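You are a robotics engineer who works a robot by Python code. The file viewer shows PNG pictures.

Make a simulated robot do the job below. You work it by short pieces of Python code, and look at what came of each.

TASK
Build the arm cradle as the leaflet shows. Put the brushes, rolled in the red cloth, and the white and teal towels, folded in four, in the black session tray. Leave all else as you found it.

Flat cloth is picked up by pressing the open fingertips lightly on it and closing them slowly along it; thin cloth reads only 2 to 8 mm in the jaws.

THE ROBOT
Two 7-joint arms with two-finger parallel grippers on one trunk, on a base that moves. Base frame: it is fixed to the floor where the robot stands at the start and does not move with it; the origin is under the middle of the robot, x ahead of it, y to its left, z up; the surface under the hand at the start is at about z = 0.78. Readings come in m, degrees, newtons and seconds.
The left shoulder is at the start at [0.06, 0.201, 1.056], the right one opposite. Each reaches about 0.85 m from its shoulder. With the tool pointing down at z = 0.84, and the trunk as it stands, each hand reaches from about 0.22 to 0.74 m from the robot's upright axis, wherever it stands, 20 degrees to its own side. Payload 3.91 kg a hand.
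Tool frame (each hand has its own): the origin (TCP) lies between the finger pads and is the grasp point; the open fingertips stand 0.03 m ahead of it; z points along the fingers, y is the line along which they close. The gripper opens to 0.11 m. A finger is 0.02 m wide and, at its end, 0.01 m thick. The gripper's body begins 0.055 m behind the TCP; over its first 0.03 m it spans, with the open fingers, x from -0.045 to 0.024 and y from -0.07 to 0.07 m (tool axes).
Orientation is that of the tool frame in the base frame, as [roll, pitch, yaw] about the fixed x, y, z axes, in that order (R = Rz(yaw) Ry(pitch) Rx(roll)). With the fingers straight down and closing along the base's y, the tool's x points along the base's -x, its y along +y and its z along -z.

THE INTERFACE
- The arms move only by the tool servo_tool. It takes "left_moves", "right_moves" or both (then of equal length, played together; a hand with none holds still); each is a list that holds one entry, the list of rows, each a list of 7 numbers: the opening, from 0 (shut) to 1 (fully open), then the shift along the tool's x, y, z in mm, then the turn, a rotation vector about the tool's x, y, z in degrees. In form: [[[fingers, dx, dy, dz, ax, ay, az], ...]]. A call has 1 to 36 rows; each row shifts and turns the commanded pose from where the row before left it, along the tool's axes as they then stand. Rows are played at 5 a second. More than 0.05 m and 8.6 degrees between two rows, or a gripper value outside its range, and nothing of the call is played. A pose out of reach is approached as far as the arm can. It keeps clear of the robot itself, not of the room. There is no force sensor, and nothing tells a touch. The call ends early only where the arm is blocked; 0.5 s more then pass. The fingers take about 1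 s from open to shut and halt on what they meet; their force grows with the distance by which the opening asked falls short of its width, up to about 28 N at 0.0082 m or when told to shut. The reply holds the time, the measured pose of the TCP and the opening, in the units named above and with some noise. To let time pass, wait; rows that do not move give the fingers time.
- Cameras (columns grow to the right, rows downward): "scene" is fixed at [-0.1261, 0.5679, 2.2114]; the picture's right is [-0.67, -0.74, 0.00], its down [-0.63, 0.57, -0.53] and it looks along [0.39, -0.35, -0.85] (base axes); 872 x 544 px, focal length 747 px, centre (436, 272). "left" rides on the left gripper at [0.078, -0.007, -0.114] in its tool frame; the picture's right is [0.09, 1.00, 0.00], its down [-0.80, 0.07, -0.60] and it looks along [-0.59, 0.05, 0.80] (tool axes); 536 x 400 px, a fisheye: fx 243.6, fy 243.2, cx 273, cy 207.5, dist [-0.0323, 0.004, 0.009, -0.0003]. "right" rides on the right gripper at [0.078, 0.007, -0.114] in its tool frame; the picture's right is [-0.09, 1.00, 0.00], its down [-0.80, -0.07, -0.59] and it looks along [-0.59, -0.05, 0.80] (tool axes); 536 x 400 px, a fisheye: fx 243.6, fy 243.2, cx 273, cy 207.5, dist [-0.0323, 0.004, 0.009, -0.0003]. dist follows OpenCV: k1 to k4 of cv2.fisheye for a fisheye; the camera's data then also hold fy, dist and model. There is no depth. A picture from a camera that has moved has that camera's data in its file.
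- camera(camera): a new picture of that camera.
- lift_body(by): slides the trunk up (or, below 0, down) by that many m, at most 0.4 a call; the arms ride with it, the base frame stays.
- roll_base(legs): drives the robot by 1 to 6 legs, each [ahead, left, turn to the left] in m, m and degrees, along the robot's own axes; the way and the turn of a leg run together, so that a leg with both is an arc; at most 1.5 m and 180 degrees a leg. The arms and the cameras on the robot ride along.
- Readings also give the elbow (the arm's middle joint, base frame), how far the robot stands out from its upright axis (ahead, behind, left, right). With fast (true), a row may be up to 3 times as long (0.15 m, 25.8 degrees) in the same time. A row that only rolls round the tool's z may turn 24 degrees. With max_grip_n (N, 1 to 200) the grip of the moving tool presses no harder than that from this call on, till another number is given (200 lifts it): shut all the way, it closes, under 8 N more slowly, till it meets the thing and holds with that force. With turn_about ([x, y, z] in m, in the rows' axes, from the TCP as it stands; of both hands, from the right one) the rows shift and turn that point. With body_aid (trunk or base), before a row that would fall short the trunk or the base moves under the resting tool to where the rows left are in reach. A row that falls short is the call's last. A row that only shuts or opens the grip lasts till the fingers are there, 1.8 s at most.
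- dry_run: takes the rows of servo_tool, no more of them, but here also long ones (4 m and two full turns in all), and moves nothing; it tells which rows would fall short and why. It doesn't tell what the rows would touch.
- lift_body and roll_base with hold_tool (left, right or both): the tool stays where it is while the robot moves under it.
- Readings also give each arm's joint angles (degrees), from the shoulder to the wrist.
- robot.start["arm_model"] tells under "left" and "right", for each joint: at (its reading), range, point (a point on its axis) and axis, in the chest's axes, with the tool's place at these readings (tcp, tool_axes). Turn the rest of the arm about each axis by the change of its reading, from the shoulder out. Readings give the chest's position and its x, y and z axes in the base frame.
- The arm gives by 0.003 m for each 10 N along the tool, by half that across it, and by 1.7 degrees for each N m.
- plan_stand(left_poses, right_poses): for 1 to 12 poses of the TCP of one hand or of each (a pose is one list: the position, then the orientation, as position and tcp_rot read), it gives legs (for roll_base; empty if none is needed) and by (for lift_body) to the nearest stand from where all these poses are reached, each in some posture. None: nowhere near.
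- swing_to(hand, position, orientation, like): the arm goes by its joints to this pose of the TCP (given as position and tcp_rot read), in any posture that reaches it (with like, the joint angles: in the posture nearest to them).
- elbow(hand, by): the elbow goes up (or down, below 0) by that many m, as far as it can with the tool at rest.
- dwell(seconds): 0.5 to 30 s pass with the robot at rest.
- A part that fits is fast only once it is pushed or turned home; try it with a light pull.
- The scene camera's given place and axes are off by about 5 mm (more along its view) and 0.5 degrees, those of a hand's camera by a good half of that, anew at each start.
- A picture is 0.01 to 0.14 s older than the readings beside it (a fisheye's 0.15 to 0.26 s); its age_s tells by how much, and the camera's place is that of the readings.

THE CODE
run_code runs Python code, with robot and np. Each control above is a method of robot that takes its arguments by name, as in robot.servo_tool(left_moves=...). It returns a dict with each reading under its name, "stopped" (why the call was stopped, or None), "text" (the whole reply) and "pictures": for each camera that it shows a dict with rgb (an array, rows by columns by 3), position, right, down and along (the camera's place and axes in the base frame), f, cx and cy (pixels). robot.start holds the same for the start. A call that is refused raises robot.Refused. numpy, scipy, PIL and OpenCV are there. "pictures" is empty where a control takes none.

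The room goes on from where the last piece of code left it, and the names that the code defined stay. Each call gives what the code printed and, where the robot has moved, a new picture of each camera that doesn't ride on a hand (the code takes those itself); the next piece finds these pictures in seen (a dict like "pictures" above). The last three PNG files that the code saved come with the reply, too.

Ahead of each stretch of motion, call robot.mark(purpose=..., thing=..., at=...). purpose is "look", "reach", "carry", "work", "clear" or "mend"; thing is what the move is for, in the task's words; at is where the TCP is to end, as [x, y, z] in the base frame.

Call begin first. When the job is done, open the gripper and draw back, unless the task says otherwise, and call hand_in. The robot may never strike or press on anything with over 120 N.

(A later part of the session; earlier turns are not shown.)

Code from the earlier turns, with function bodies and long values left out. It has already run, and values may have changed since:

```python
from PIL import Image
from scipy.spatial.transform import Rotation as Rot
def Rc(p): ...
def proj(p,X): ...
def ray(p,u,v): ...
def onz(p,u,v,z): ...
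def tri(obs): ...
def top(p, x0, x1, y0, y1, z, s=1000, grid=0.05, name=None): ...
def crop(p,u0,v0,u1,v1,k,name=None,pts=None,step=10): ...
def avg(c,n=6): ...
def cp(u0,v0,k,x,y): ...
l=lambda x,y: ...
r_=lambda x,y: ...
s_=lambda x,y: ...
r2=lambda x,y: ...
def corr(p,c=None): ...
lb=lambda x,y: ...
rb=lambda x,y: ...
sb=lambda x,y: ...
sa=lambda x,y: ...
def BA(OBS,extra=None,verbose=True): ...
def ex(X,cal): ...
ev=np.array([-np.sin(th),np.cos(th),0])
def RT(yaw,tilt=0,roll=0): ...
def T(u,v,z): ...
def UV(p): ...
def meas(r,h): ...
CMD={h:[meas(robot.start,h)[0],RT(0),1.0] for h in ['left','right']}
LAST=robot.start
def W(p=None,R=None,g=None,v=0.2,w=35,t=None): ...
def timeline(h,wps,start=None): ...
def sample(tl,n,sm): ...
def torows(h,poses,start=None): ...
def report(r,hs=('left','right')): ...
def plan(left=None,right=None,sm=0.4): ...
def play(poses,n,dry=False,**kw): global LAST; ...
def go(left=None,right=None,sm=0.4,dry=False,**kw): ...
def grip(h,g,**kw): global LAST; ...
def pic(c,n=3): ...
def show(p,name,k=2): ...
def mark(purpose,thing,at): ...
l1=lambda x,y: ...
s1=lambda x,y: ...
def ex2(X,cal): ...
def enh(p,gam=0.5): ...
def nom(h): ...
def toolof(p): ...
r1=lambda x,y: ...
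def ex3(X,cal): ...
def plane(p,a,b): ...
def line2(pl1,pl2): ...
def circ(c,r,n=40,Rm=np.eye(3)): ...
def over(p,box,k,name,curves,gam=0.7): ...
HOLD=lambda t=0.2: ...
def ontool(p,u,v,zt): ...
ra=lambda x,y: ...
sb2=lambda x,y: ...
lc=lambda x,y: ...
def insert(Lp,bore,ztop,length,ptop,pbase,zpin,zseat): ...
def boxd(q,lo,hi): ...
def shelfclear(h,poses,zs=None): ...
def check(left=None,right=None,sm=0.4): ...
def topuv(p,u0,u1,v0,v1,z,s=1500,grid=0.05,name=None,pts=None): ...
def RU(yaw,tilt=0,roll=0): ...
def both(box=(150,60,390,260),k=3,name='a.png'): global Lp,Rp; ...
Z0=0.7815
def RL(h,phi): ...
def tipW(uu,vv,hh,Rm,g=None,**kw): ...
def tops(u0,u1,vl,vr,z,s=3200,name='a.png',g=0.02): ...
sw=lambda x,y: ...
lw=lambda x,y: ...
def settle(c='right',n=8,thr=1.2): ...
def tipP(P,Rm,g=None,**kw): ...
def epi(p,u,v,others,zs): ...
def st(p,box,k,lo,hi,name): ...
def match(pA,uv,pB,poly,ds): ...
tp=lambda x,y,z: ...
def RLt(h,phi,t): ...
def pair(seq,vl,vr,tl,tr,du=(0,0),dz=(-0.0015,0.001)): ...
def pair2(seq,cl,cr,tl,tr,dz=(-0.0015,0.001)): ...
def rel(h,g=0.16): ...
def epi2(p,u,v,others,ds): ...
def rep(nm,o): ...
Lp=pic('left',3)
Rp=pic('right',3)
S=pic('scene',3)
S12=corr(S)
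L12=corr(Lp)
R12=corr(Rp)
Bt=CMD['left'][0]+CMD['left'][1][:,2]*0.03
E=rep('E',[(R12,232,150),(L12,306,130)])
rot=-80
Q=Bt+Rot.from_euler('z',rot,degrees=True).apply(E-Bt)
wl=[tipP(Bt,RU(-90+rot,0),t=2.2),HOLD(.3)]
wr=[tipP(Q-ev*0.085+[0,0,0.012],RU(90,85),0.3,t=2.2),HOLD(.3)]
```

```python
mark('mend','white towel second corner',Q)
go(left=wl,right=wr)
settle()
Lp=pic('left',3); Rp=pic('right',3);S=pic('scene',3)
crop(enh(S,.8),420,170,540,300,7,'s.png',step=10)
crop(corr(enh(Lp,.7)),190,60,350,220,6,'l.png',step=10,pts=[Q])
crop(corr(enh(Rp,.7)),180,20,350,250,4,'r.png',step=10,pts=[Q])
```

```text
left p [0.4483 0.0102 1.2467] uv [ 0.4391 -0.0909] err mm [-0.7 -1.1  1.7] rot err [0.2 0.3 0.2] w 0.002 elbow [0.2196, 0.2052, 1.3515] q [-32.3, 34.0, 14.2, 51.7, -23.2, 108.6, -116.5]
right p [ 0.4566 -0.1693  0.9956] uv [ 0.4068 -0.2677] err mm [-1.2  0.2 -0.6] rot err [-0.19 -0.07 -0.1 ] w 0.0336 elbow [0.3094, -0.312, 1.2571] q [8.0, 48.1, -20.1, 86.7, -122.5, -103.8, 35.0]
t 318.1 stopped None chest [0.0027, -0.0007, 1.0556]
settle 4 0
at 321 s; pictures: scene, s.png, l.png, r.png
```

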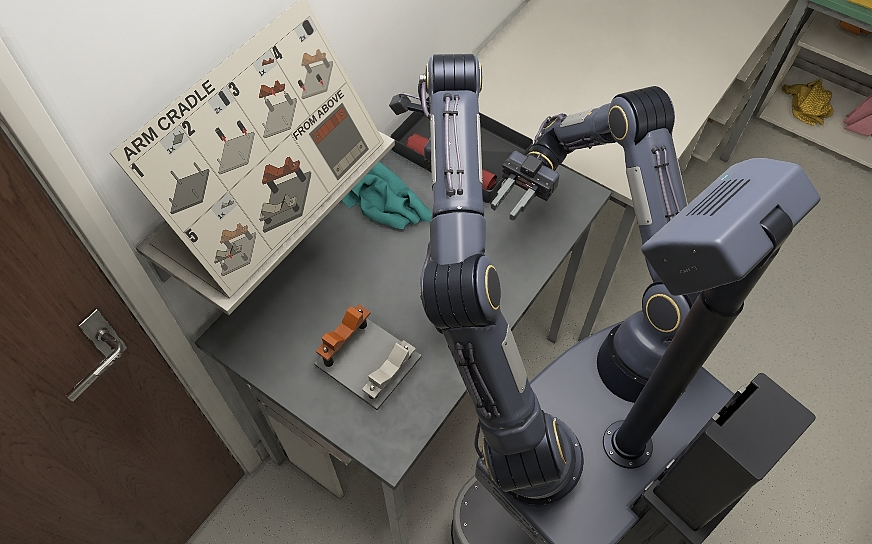

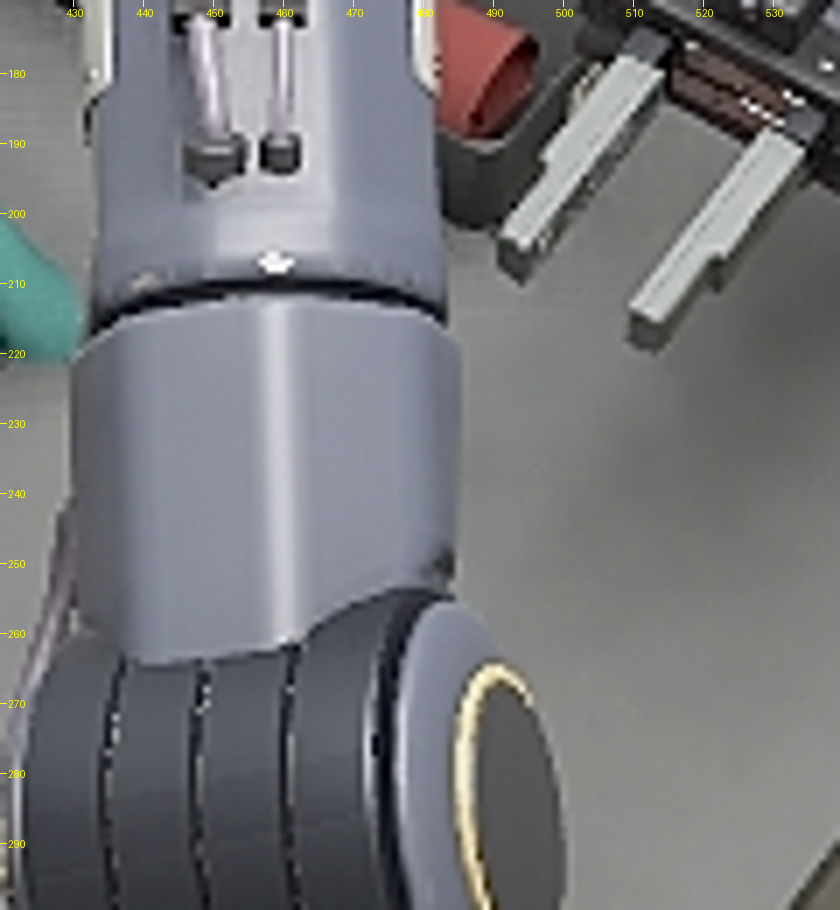

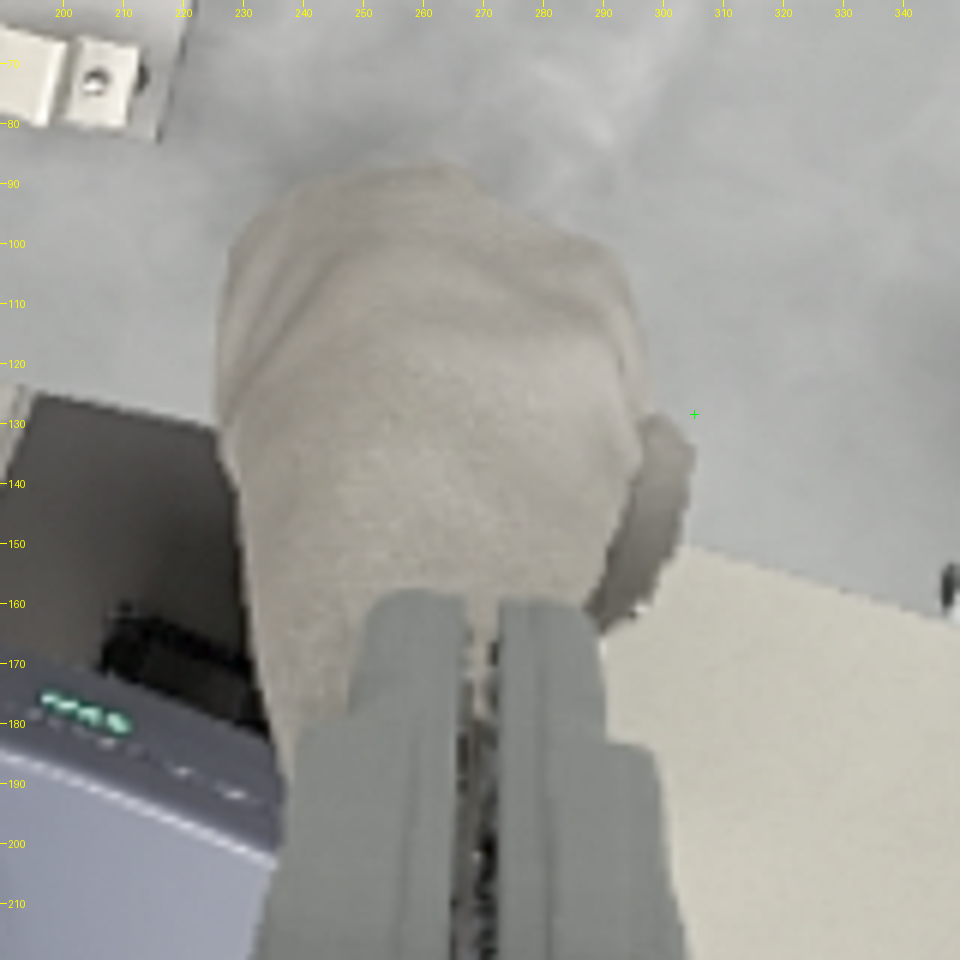

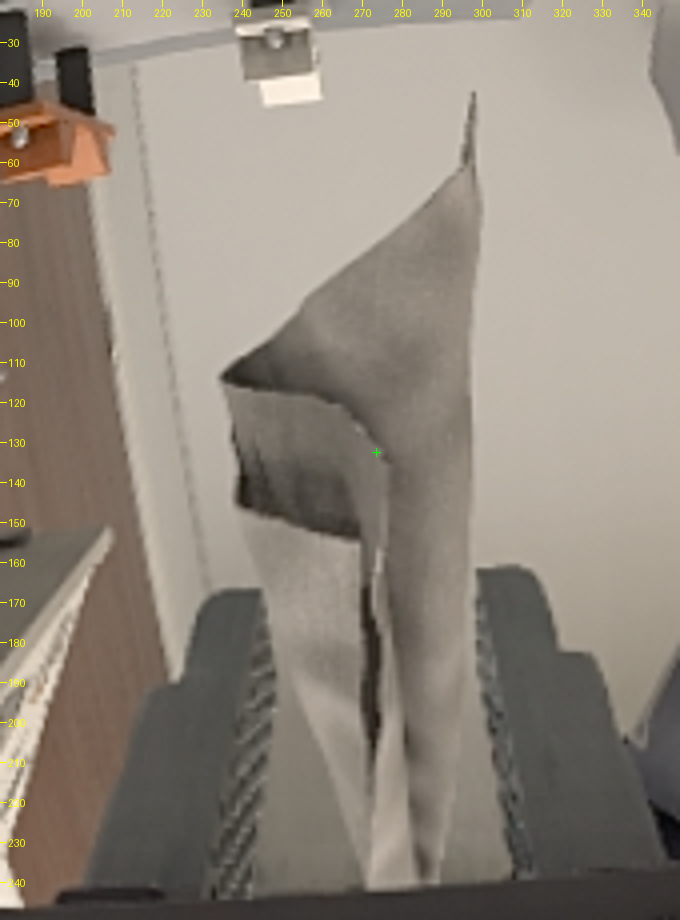

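```python
L13=corr(Lp);R13=corr(Rp)
RA=RU(90,85);GA=CMD['right'][0]
E=rep('E',[(R13,276.5,135),(L13,305,134)])
F=rep('F',[(R13,269,154),(L13,296,136)])
for uv in [(276.5,135),(274,160),(265,121),(269,154),(238,146),(234,114)]:
    d=ray(R13,*uv);print(uv)
    for s in np.arange(0.21,0.33,0.015):
        q=R13['position']+d*s; print(np.round(UV(q),3),np.round(proj(L13,q),1),np.round(RA.T@(q-GA)*1000,1),round(np.linalg.norm(q-Bt),3))
R6=pic('right',8);L6=pic('left',8)
st(R6,(225,100,305,245),7,50,200,'r.png');st(L6,(270,90,320,175),12,90,200,'l.png')
```

```text
E [ 0.4027 -0.1547  0.9848] [[2.9, 0.6], [0.4, -1.7]] 0.242 tool [  1.5   5.3 114. ]
F [ 0.4088 -0.1363  1.0116] [[6.8, 1.6], [1.1, -4.8]] 0.211 tool [-26.8  -0.8 130. ]
(276.5, 135)
[ 0.405 -0.185  0.976] [322.3 134.6] [12.6  3.2 84.4] 0.259
[ 0.405 -0.171  0.98 ] [314.6 132.7] [ 7.7  2.9 98.6] 0.251
[ 0.405 -0.156  0.984] [306.6 130.8] [  2.9   2.6 112.7] 0.243
[ 0.406 -0.141  0.987] [298.3 128.9] [ -2.    2.3 126.9] 0.236
[ 0.406 -0.127  0.991] [289.7 127. ] [ -6.9   2.  141.1] 0.23
[ 0.406 -0.112  0.994] [280.8 125.2] [-11.7   1.7 155.3] 0.224
[ 0.407 -0.098  0.998] [271.7 123.3] [-16.6   1.4 169.5] 0.22
[ 0.407 -0.083  1.002] [262.4 121.5] [-21.5   1.1 183.7] 0.216
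[ 0.407 -0.069  1.005] [252.9 119.8] [-26.3   0.8 197.9] 0.213
(274, 160)
[ 0.409 -0.191  0.997] [329.1 137.8] [-7.3 -0.9 76.3] 0.243
[ 0.409 -0.177  1.002] [321.6 136. ] [-13.5  -1.5  89.9] 0.232
[ 0.41  -0.163  1.007] [313.8 134.2] [-19.8  -2.1 103.5] 0.223
[ 0.411 -0.149  1.012] [305.6 132.4] [-26.1  -2.7 117.1] 0.213
[ 0.411 -0.135  1.017] [297.1 130.6] [-32.4  -3.2 130.7] 0.205
[ 0.412 -0.121  1.022] [288.2 128.8] [-38.7  -3.8 144.3] 0.197
[ 0.412 -0.107  1.027] [278.9 127. ] [-45.   -4.4 157.9] 0.191
[ 0.413 -0.093  1.032] [269.2 125.3] [-51.2  -5.  171.5] 0.185
[ 0.414 -0.079  1.037] [259.2 123.5] [-57.5  -5.6 185.2] 0.18
(265, 121)
[ 0.413 -0.183  0.963] [321.3 127.3] [25.2 -5.4 87.9] 0.269
[ 0.414 -0.168  0.966] [313.7 124.8] [ 21.2  -6.3 102.3] 0.262
[ 0.415 -0.153  0.969] [305.7 122.3] [ 17.3  -7.2 116.8] 0.255
[ 0.416 -0.139  0.972] [297.6 119.9] [ 13.3  -8.1 131.2] 0.249
[ 0.417 -0.124  0.974] [289.2 117.4] [  9.3  -9.  145.7] 0.244
[ 0.418 -0.109  0.977] [280.6 115. ] [  5.4  -9.9 160.1] 0.24
[ 0.419 -0.094  0.98 ] [271.7 112.6] [  1.4 -10.8 174.5] 0.236
[ 0.42  -0.08   0.982] [262.7 110.2] [ -2.6 -11.8 189. ] 0.234
[ 0.421 -0.065  0.985] [253.5 107.9] [ -6.5 -12.7 203.4] 0.232
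(269, 154)
[ 0.413 -0.19   0.991] [328.3 134.3] [-2.1 -4.7 78.4] 0.246
[ 0.414 -0.176  0.996] [320.8 132.2] [-8.  -5.6 92.1] 0.236
[ 0.414 -0.161  1.001] [313.  130.1] [-13.9  -6.4 105.9] 0.227
[ 0.415 -0.147  1.006] [304.8 128. ] [-19.8  -7.3 119.7] 0.219
[ 0.416 -0.133  1.01 ] [296.3 125.9] [-25.8  -8.1 133.4] 0.211
[ 0.417 -0.119  1.015] [287.4 123.8] [-31.7  -9.  147.2] 0.203
[ 0.418 -0.105  1.02 ] [278.2 121.7] [-37.6  -9.8 160.9] 0.197
[ 0.419 -0.09   1.024] [268.6 119.6] [-43.5 -10.7 174.7] 0.192
[ 0.42  -0.076  1.029] [258.7 117.5] [-49.4 -11.5 188.5] 0.188
(238, 146)
[ 0.438 -0.19   0.981] [332.4 118.4] [  8.  -30.2  79.2] 0.254
[ 0.441 -0.176  0.985] [325.3 114.9] [  2.8 -32.9  93. ] 0.245
[ 0.444 -0.161  0.989] [317.9 111.3] [ -2.4 -35.6 106.8] 0.237
[ 0.446 -0.147  0.993] [310.1 107.7] [ -7.6 -38.3 120.6] 0.229
[ 0.449 -0.133  0.997] [302. 104.] [-12.8 -41.  134.4] 0.222
[ 0.452 -0.119  1.001] [293.6 100.2] [-18.  -43.6 148.3] 0.216
[ 0.454 -0.105  1.005] [284.9  96.5] [-23.2 -46.3 162.1] 0.211
[ 0.457 -0.09   1.009] [275.8  92.7] [-28.4 -49.  175.9] 0.207
[ 0.46  -0.076  1.013] [266.5  88.9] [-33.5 -51.7 189.7] 0.203
(234, 114)
[ 0.439 -0.184  0.954] [325.9 112.9] [ 34.9 -30.6  87.2] 0.278
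[ 0.441 -0.17   0.956] [318.7 109.2] [ 31.6 -33.3 101.6] 0.271
[ 0.444 -0.155  0.958] [311.2 105.5] [ 28.4 -36.  116. ] 0.265
[ 0.447 -0.14   0.96 ] [303.5 101.8] [ 25.1 -38.7 130.3] 0.26
[ 0.449 -0.126  0.962] [295.5  98. ] [ 21.8 -41.5 144.7] 0.256
[ 0.452 -0.111  0.964] [287.4  94.3] [ 18.6 -44.2 159.1] 0.252
[ 0.455 -0.097  0.966] [279.   90.6] [ 15.3 -46.9 173.5] 0.25
[ 0.458 -0.082  0.968] [270.5  86.9] [ 12.  -49.6 187.9] 0.248
[ 0.46  -0.067  0.97 ] [261.8  83.3] [  8.7 -52.3 202.3] 0.247
at 321 s; pictures: r.png, l.png
```

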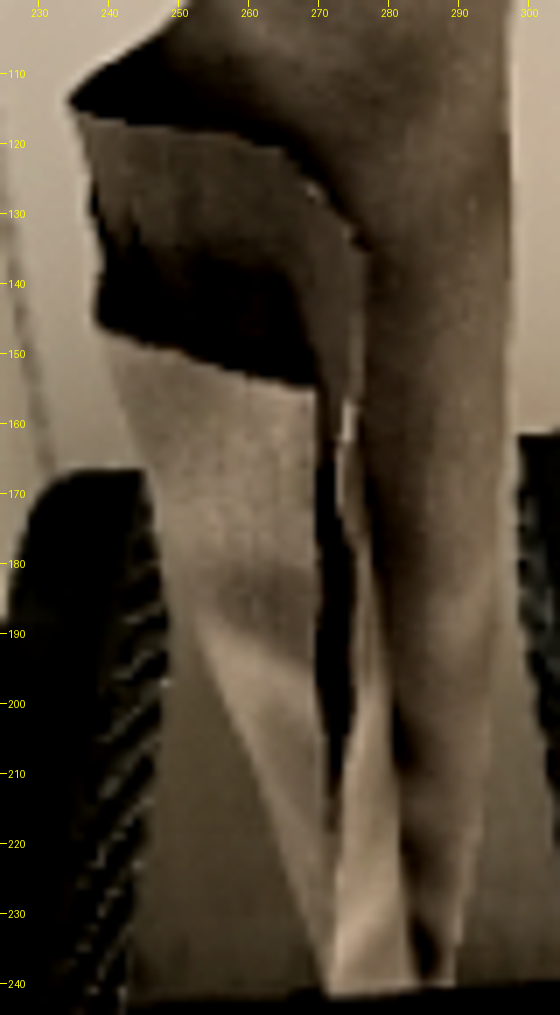

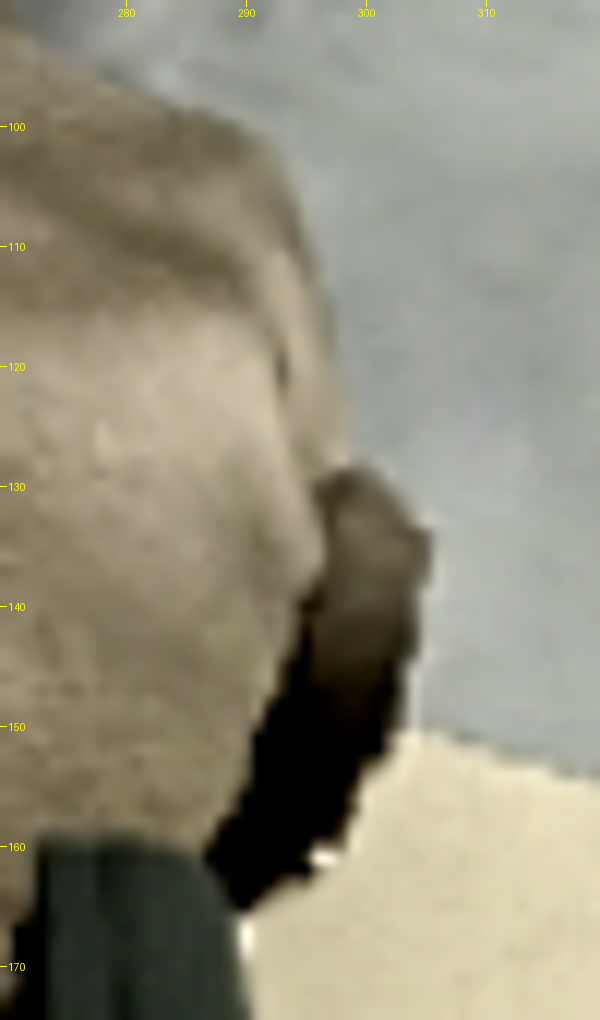

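```python
QB=T(0.4045,-0.1547,0.984)
RG=RU(88,85)
GB=QB-RG@np.array([0.009,0.001,0.008])
wr=[W(GB-RG[:,2]*0.04,RG,0.23,t=0.9),W(GB,RG,v=0.06),HOLD(.3)]
check(right=wr)
go(right=wr,sm=0.3)
Lp=pic('left',3); Rp=pic('right',3)
crop(corr(enh(Lp,.7)),250,70,400,200,6,'l.png',step=10,pts=[QB])
crop(corr(enh(Rp,.7)),200,100,340,245,6,'r.png',step=10,pts=[QB])
```

```text
right shelf clearance min 0.184 at row 9; wrist reach max 0.473
every row is in reach
right p [ 0.4318 -0.0669  0.9928] uv [ 0.4057 -0.1623] err mm [ 0.5 -0.3 -0.9] rot err [-0.1  -0.03  0.  ] w 0.0254 elbow [0.3011, -0.2771, 1.2785] q [-1.3, 46.1, -16.0, 100.7, -114.8, -89.6, 31.5]
t 323.4 stopped None chest [0.0027, -0.0005, 1.0556]
at 323 s; pictures: scene, l.png, r.png
```

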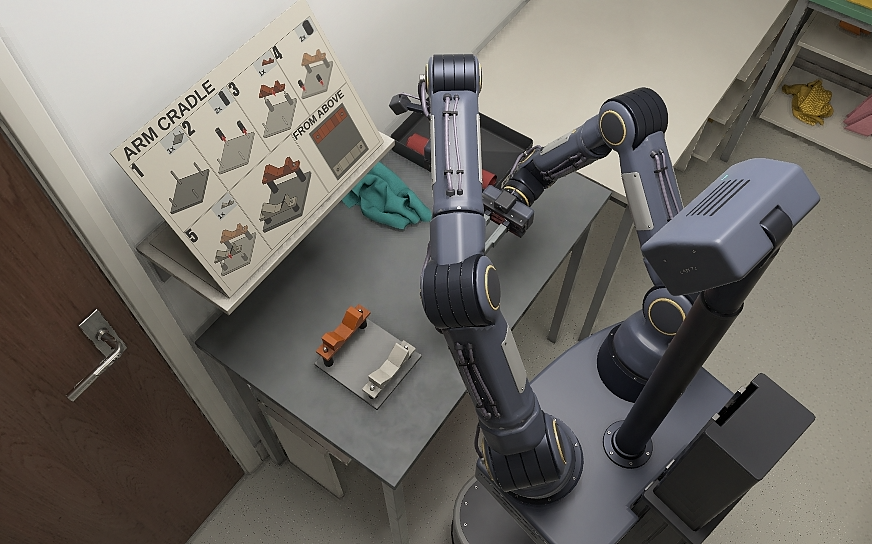

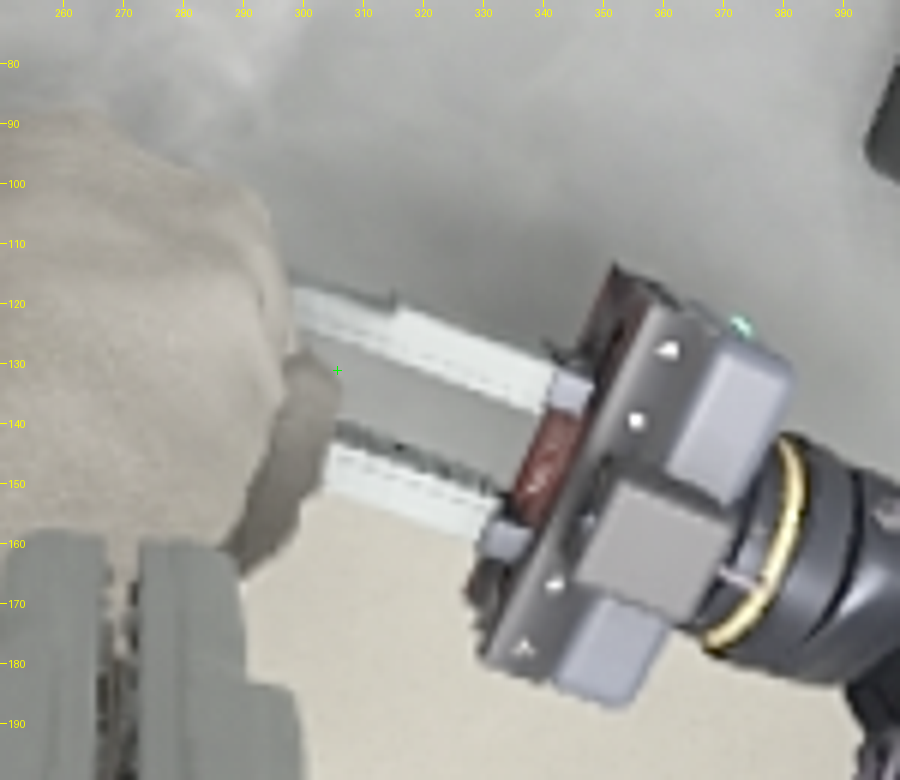

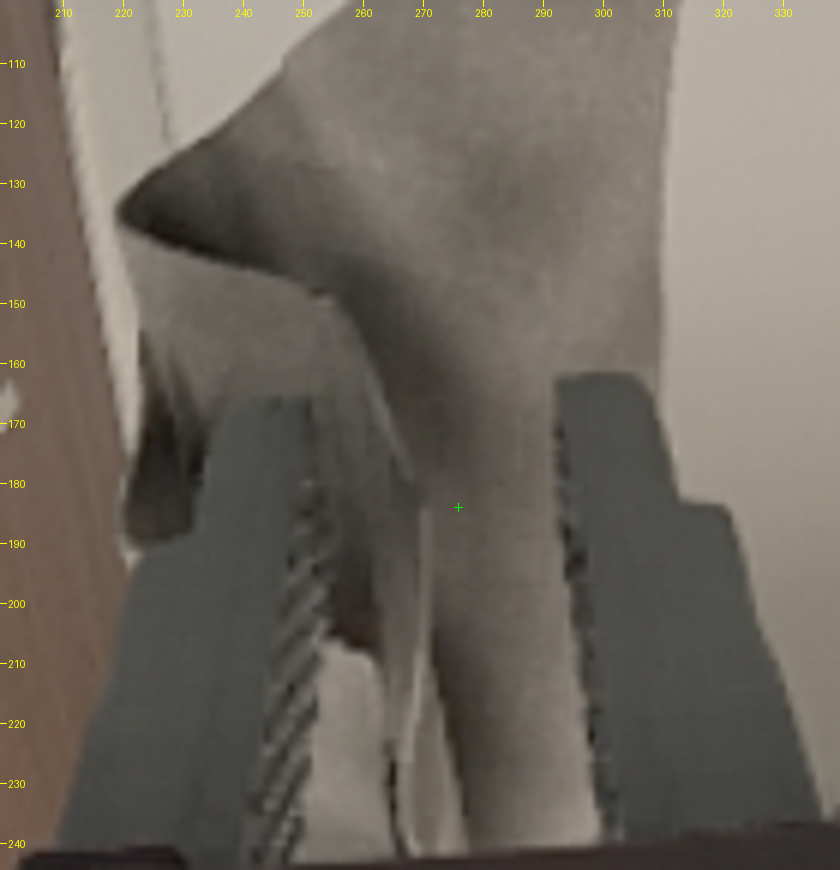

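```python
r=grip('right',0.0,max_grip_n=15)
wl=[W(T(0.40,-0.082,1.195),RU(-125,0),t=1.4),W(T(0.36,-0.075,1.12),RU(-90,0),t=1.4),HOLD(.3)]
wr=[W(T(0.385,-0.262,1.04),RU(90,45),t=1.4),W(T(0.36,-0.325,1.122),RU(90,2),t=1.4),HOLD(.3)]
check(left=wl,right=wr)
mark('mend','white towel',T(0.36,-0.2,1.12))
go(left=wl,right=wr)
settle()
S=pic('scene',3); crop(enh(S,.9),400,110,640,350,4,'s.png',step=20)
Lp=pic('left',2); Rp=pic('right',2)
Image.fromarray(np.hstack([Lp['rgb'],Rp['rgb']])).resize((1608,600),Image.BICUBIC).save('b.png')
print(LAST['text'][-900:])
```

```text
right p [ 0.4313 -0.0663  0.9916] uv [ 0.4053 -0.1616] err mm [ 0.   0.3 -2.1] rot err [0.06 0.25 0.09] w 0.0018 elbow [0.3043, -0.2768, 1.2738] q [-1.2, 46.4, -16.0, 100.5, -114.8, -89.7, 31.6]
t 325.3 stopped None chest [0.0027, -0.0005, 1.0556]
left shelf clearance min 0.083 at row 0; wrist reach max 0.583
right shelf clearance min 0.184 at row 0; wrist reach max 0.457
every row is in reach
left p [0.367  0.0059 1.1226] uv [ 0.3589 -0.0768] err mm [-0.6 -2.   2.6] rot err [-0.12  0.07 -0.  ] w 0.002 elbow [0.1535, 0.2312, 1.3808] q [-42.4, 21.8, -0.4, 91.9, -14.7, 80.2, -30.8]
right p [ 0.422  -0.2342  1.1229] uv [ 0.3585 -0.3231] err mm [-1.9  1.5  0.9] rot err [-0.24  0.15 -0.19] w 0.0018 elbow [0.1323, -0.1381, 1.3792] q [-67.2, 33.4, -87.6, 91.4, -163.9, -81.4, 57.4]
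t 329.4 stopped None chest [0.0011, -0.0008, 1.0547]
settle 0 0
time_s: 329.4
left_position: [0.367, 0.0059, 1.1226]
left_tcp_rot: [-179.9, 0.1, 103.0]
left_gripper_width: 0.002
left_joint angles: [-42.4, 21.8, -0.4, 91.9, -14.7, 80.2, -30.8]
left_elbow: [0.1535, 0.2312, 1.3808]
right_position: [0.422, -0.2342, 1.1229]
right_tcp_rot: [179.8, 1.8, -77.2]
right_gripper_width: 0.0018
right_joint angles: [-67.2, 33.4, -87.6, 91.4, -163.9, -81.4, 57.4]
right_elbow: [0.1323, -0.1381, 1.3792]
left joints allow a turn about the tool's z of: [150.0, -260.0]
right joints allow a turn about the tool's z of: [150.0, -230.0]
trunk travel left (down, up): [-0.5, 0.09]
robot x, y, heading: [0.003, -0.0021, -0.3]
stands out: [0.483, 0.287, 0.299, 0.34]
chest position: [0.0011, -0.0008, 1.0547]
chest axes: [[1.0, 0.0, -0.0015], [0.0, 1.0, 0.0002], [0.0015, -0.0002, 1.0]]
at 329 s; pictures: scene, s.png, b.png
```

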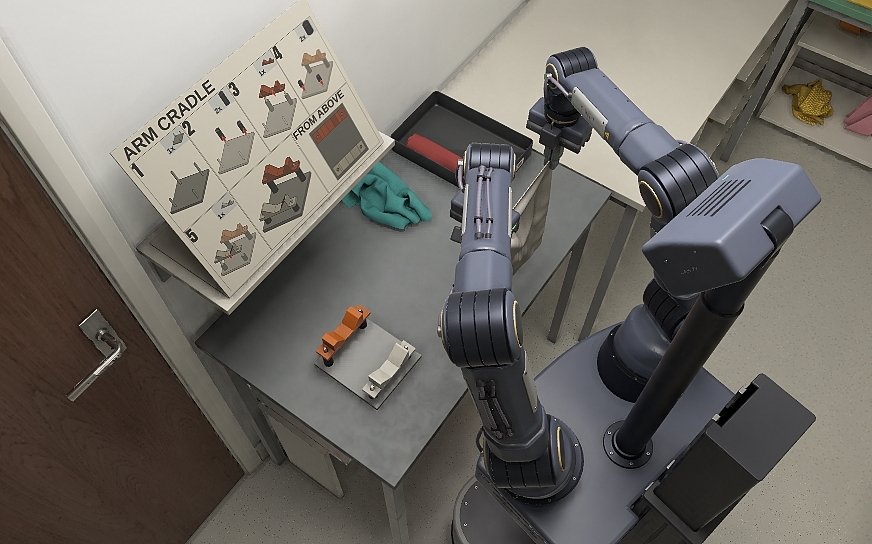

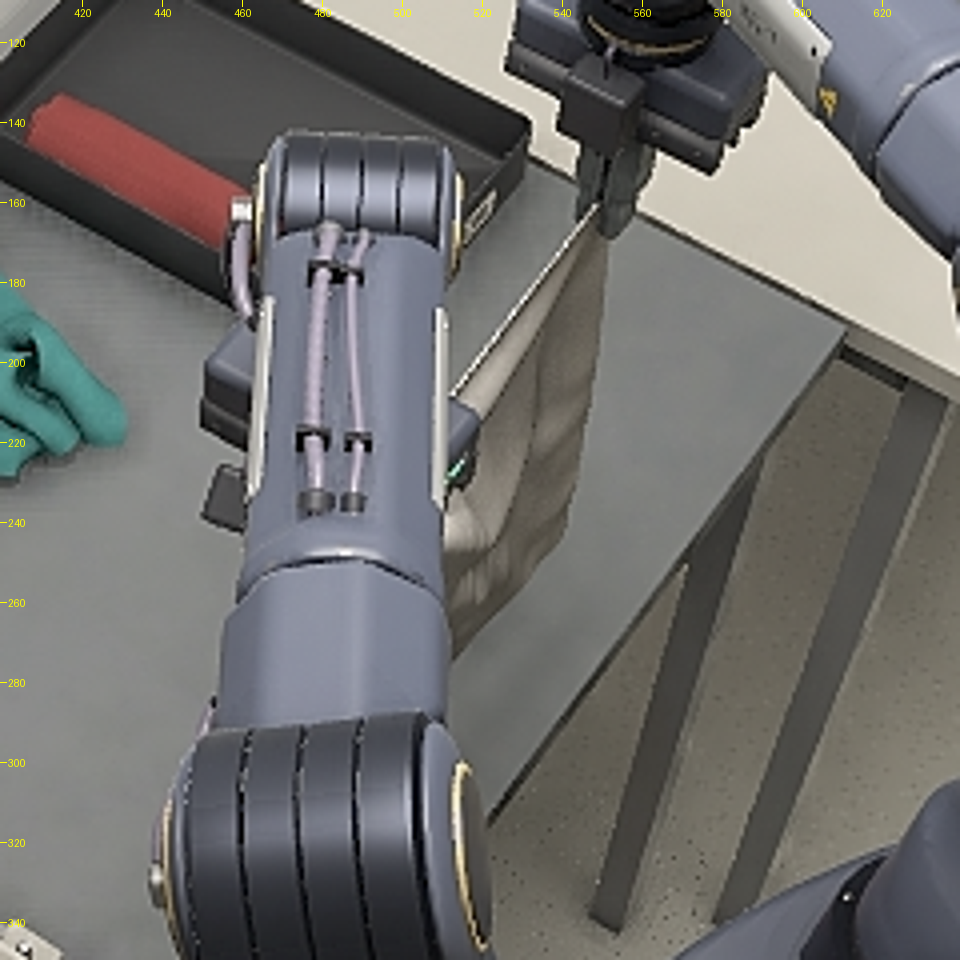

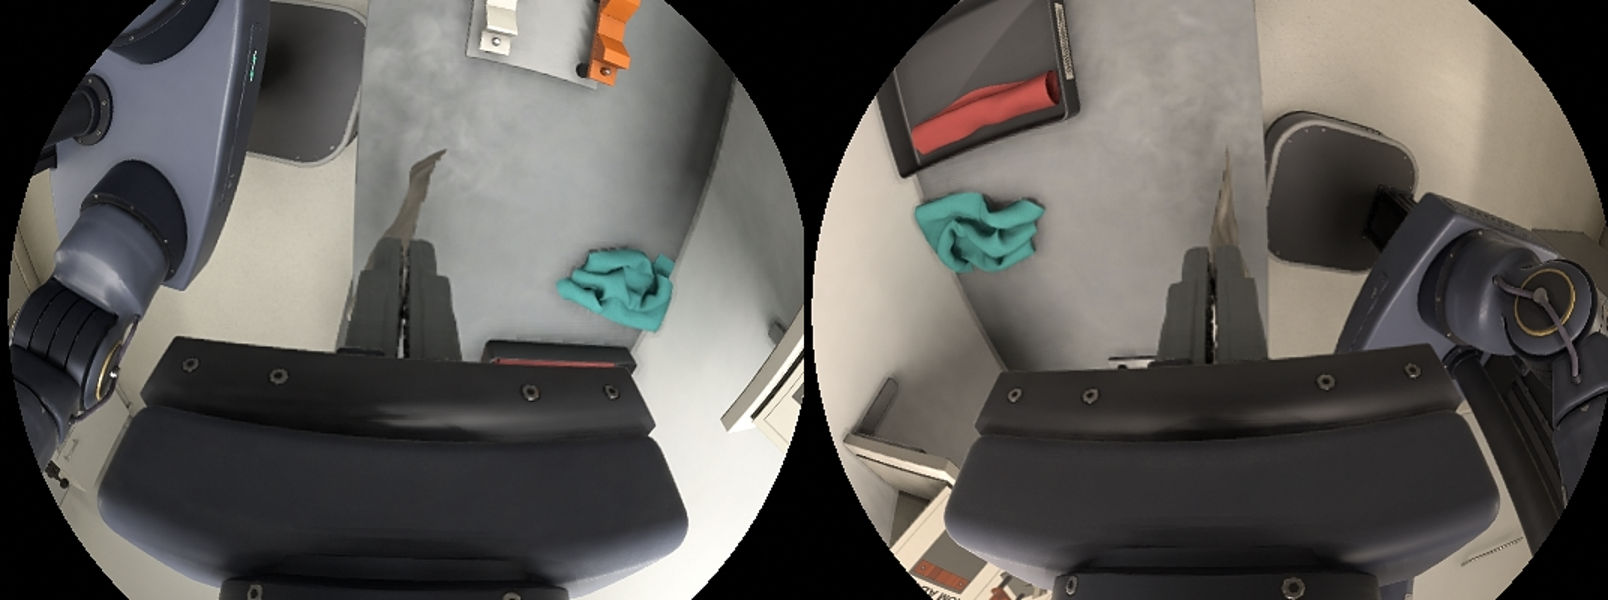

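```python
lay=[(0.375,0.278,0,None,0.9),(0.435,0.234,0,None,0.7),(0.50,0.195,-4,None,0.7),(0.54,0.125,-10,None,0.9)]
wl,wr=pair(lay,-0.077,-0.323,0,2)
check(left=wl,right=wr)
mark('work','white towel',T(0.54,-0.2,0.91))
go(left=wl+[HOLD(.3)],right=wr+[HOLD(.3)])
S=pic('scene',3); crop(enh(S,.9),380,130,600,350,4,'s.png',step=20)
Lp=pic('left',2); Rp=pic('right',2)
tops(0.30,0.60,(-0.30,0.0),(-0.40,-0.10),Z0+0.002,s=2400,name='a.png')
Image.fromarray(np.hstack([Lp['rgb'],Rp['rgb']])).resize((1608,600),Image.BICUBIC).save('b.png')
```

```text
left shelf clearance min 0.053 at row 12; wrist reach max 0.480
right shelf clearance min 0.121 at row 12; wrist reach max 0.509
every row is in reach
left p [0.541  0.0453 0.9113] uv [ 0.5373 -0.0776] err mm [-1.6 -1.   1.4] rot err [-0.16  0.27 -0.2 ] w 0.002 elbow [0.2909, 0.1657, 1.3019] q [-26.6, 49.6, -8.1, 85.6, -24.9, 46.5, -40.0]
right p [ 0.5968 -0.1923  0.9108] uv [ 0.5382 -0.3216] err mm [-1.2  1.3 -1.6] rot err [-0.04  0.3   0.06] w 0.0018 elbow [0.3147, -0.0747, 1.2419] q [-36.1, 66.9, -68.9, 78.0, -126.7, -59.7, 44.7]
t 333.6 stopped None chest [0.003, -0.002, 1.0557]
at 334 s; pictures: scene, s.png, a.png, b.png
```

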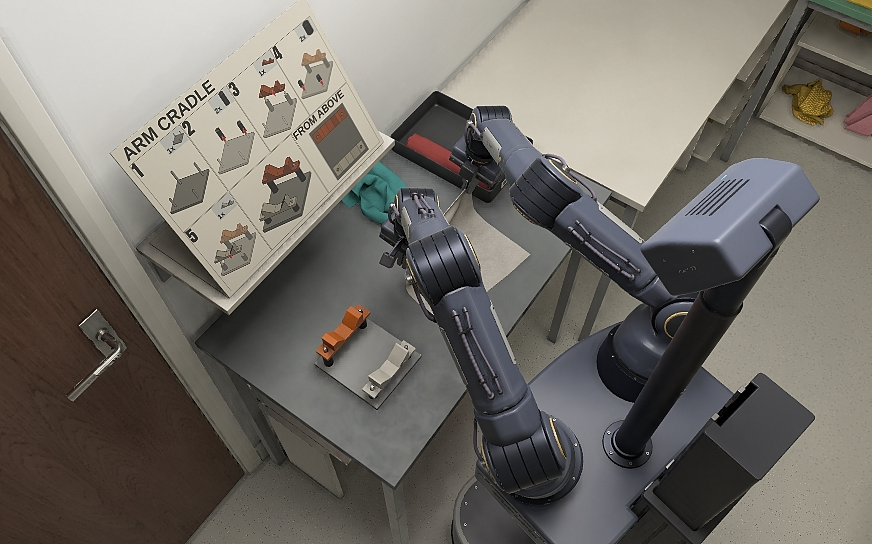

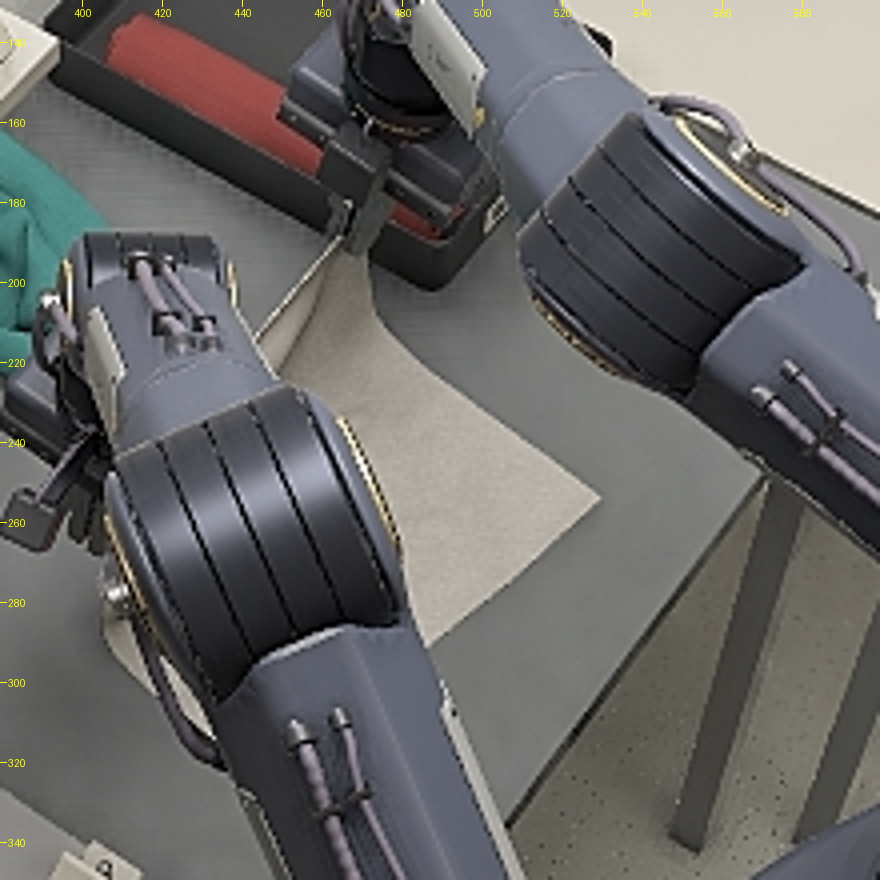

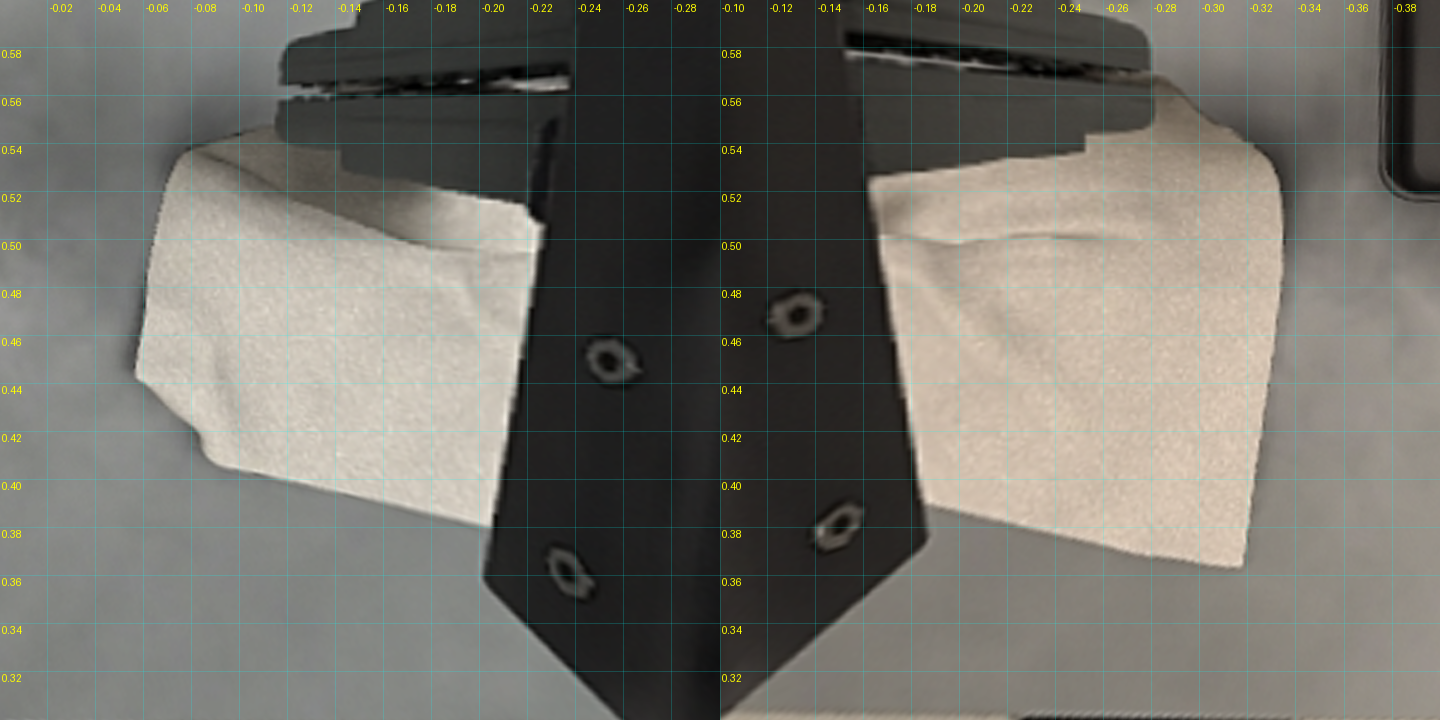

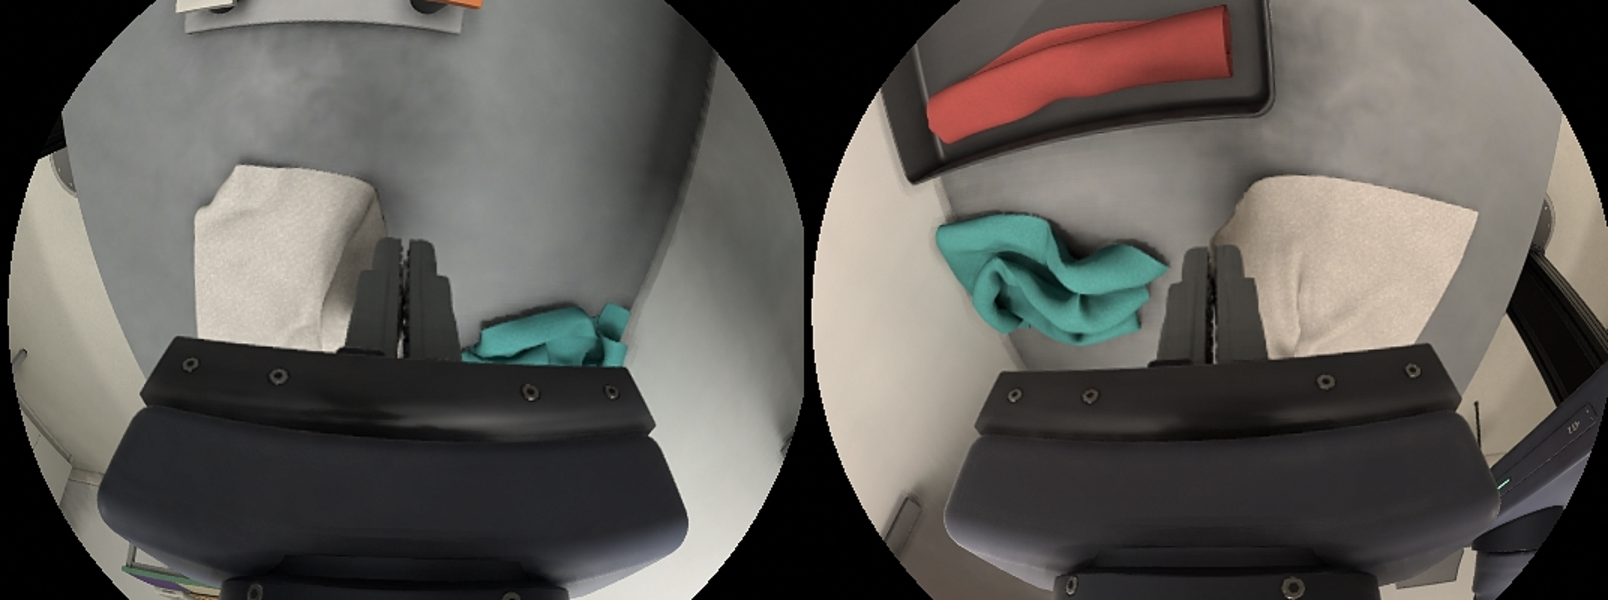

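```python
relay=[(0.49,0.20,-4,None,0.7),(0.41,0.275,0,None,0.7),(0.35,0.30,4,None,0.5),(0.27,0.29,12,None,0.7),(0.258,0.245,14,None,0.6),(0.258,0.24,14,None,0.3),(0.33,0.238,8,None,0.7),(0.47,0.215,0,None,1.2),(0.525,0.165,-6,None,0.7),(0.535,0.128,-10,None,0.5)]
wl,wr=pair(relay,-0.078,-0.322,0,2)
check(left=wl,right=wr)
```

```text
left shelf clearance min 0.052 at row 30; wrist reach max 0.484
right shelf clearance min 0.120 at row 30; wrist reach max 0.511
every row is in reach
at 334 s; pictures: scene
```

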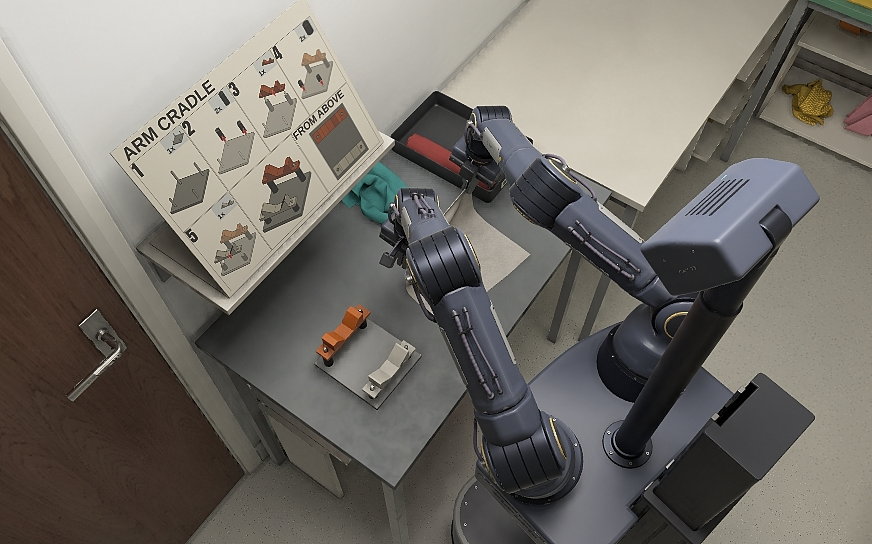

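```python
r1=[(0.49,0.20,-4,None,0.7),(0.41,0.278,0,None,0.7),(0.35,0.305,4,None,0.5),(0.262,0.298,12,None,0.9),(0.25,0.245,14,None,0.8)]
r2=[(0.33,0.238,8,None,0.8),(0.47,0.215,0,None,1.2),(0.525,0.165,-6,None,0.7),(0.535,0.128,-10,None,0.5)]
wl,wr=pair(r1+r2,-0.078,-0.322,0,2); check(left=wl,right=wr)
wl,wr=pair(r1,-0.078,-0.322,0,2)
mark('mend','white towel',T(0.25,-0.2,1.03))
go(left=wl+[HOLD(.2)],right=wr+[HOLD(.2)])
Lp=pic('left',2); Rp=pic('right',2)
Image.fromarray(np.hstack([Lp['rgb'],Rp['rgb']])).resize((1608,600),Image.BICUBIC).save('b.png')
```

```text
left shelf clearance min 0.052 at row 31; wrist reach max 0.484
right shelf clearance min 0.120 at row 31; wrist reach max 0.511
every row is in reach
left p [ 0.2621 -0.0211  1.0319] uv [ 0.2506 -0.0795] err mm [-0.2 -1.6  2. ] rot err [-0.02  0.1   0.2 ] w 0.002 elbow [0.1572, 0.2208, 1.38] q [-43.4, 23.4, 3.3, 110.7, -2.7, 67.4, -26.1]
right p [ 0.3175 -0.2573  1.0311] uv [ 0.2515 -0.3221] err mm [ 0.3  0.1 -1.2] rot err [ 0.02  0.2  -0.01] w 0.0018 elbow [0.1704, -0.0221, 1.3236] q [-66.3, 56.2, -105.7, 114.0, -151.3, -81.5, 29.8]
t 339.0 stopped None chest [0.0018, 0.0008, 1.0563]
at 339 s; pictures: scene, b.png
```

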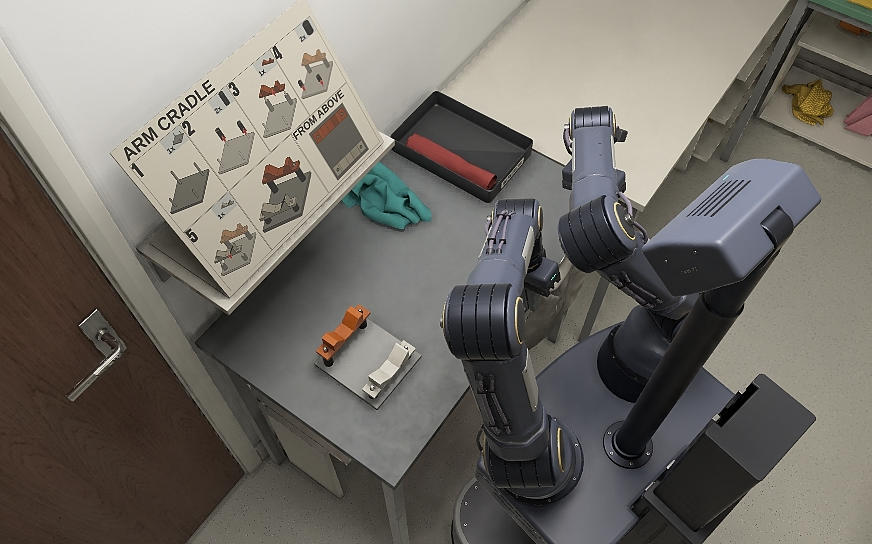

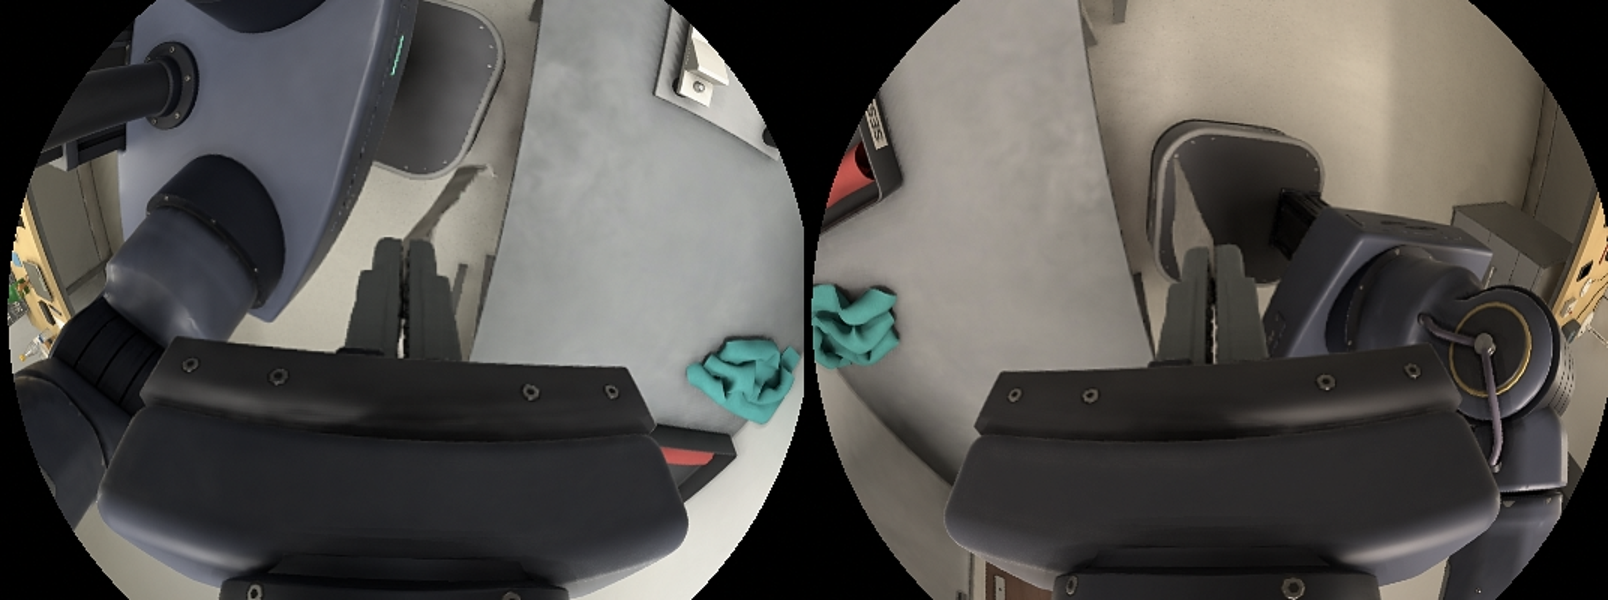

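```python
settle('left')
Lp=pic('left',6); st(Lp,(260,90,360,180),10,70,200,'l.png')
```

```text
settle 3 0
at 339 s; pictures: l.png
```

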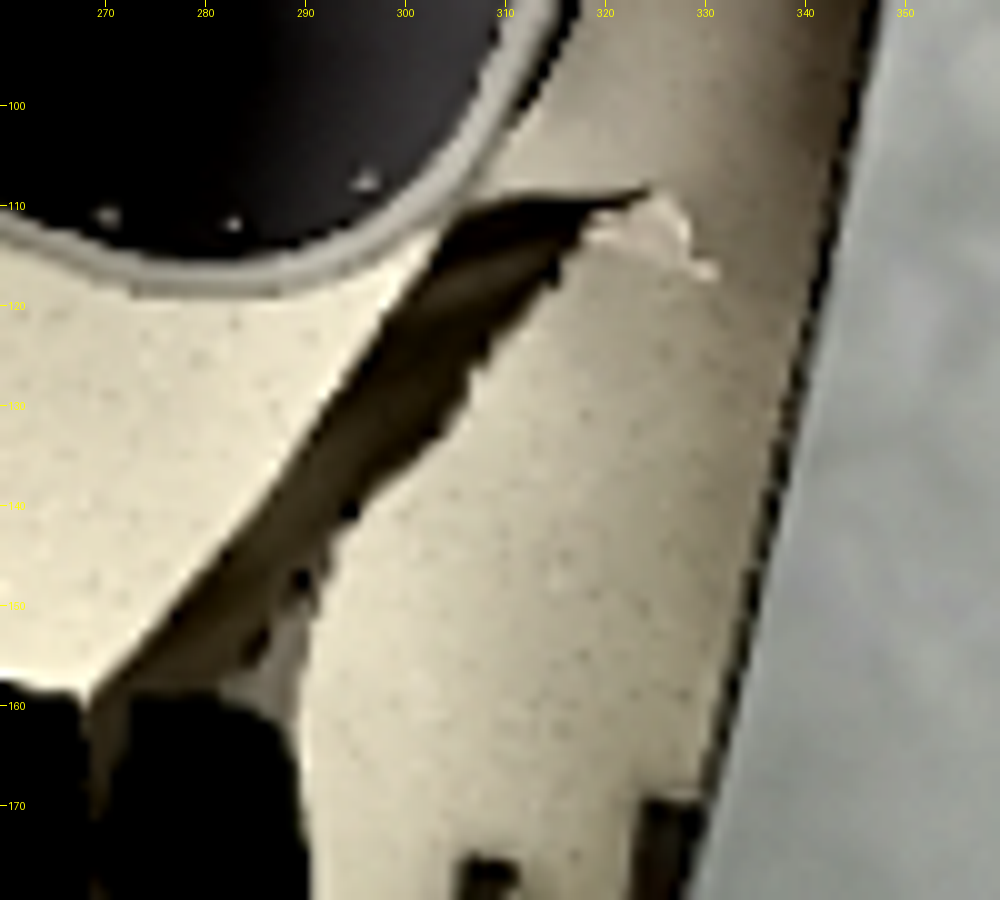

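```python
r2=[(0.258,0.212,12,None,0.5),(0.33,0.208,8,None,0.8),(0.49,0.205,-2,None,1.5),(0.525,0.165,-6,None,0.5),(0.53,0.128,-10,None,0.5)]
wl,wr=pair(r2,-0.078,-0.322,0,2); check(left=wl,right=wr)
mark('work','white towel',T(0.53,-0.2,0.91))
go(left=wl+[HOLD(.3)],right=wr+[HOLD(.3)])
Lp=pic('left',2); Rp=pic('right',2)
tops(0.30,0.60,(-0.30,0.0),(-0.40,-0.10),Z0+0.002,s=2400,name='a.png')
Image.fromarray(np.hstack([Lp['rgb'],Rp['rgb']])).resize((1608,600),Image.BICUBIC).save('b.png')
```

```text
left shelf clearance min 0.050 at row 15; wrist reach max 0.484
right shelf clearance min 0.119 at row 15; wrist reach max 0.511
every row is in reach
left p [0.531  0.0426 0.914 ] uv [ 0.527  -0.0779] err mm [-2.1 -0.4  1.1] rot err [-0.1  -0.02 -0.1 ] w 0.002 elbow [0.2809, 0.1598, 1.3072] q [-29.3, 48.7, -10.4, 87.6, -23.4, 45.5, -39.7]
right p [ 0.5867 -0.1964  0.9126] uv [ 0.5275 -0.3233] err mm [-1.3 -1.5 -2.8] rot err [0.03 0.01 0.15] w 0.0018 elbow [0.3088, -0.0564, 1.2307] q [-38.8, 70.1, -75.8, 81.0, -119.3, -63.1, 39.6]
t 344.0 stopped None chest [0.0022, 0.0004, 1.0545]
at 344 s; pictures: scene, a.png, b.png
```

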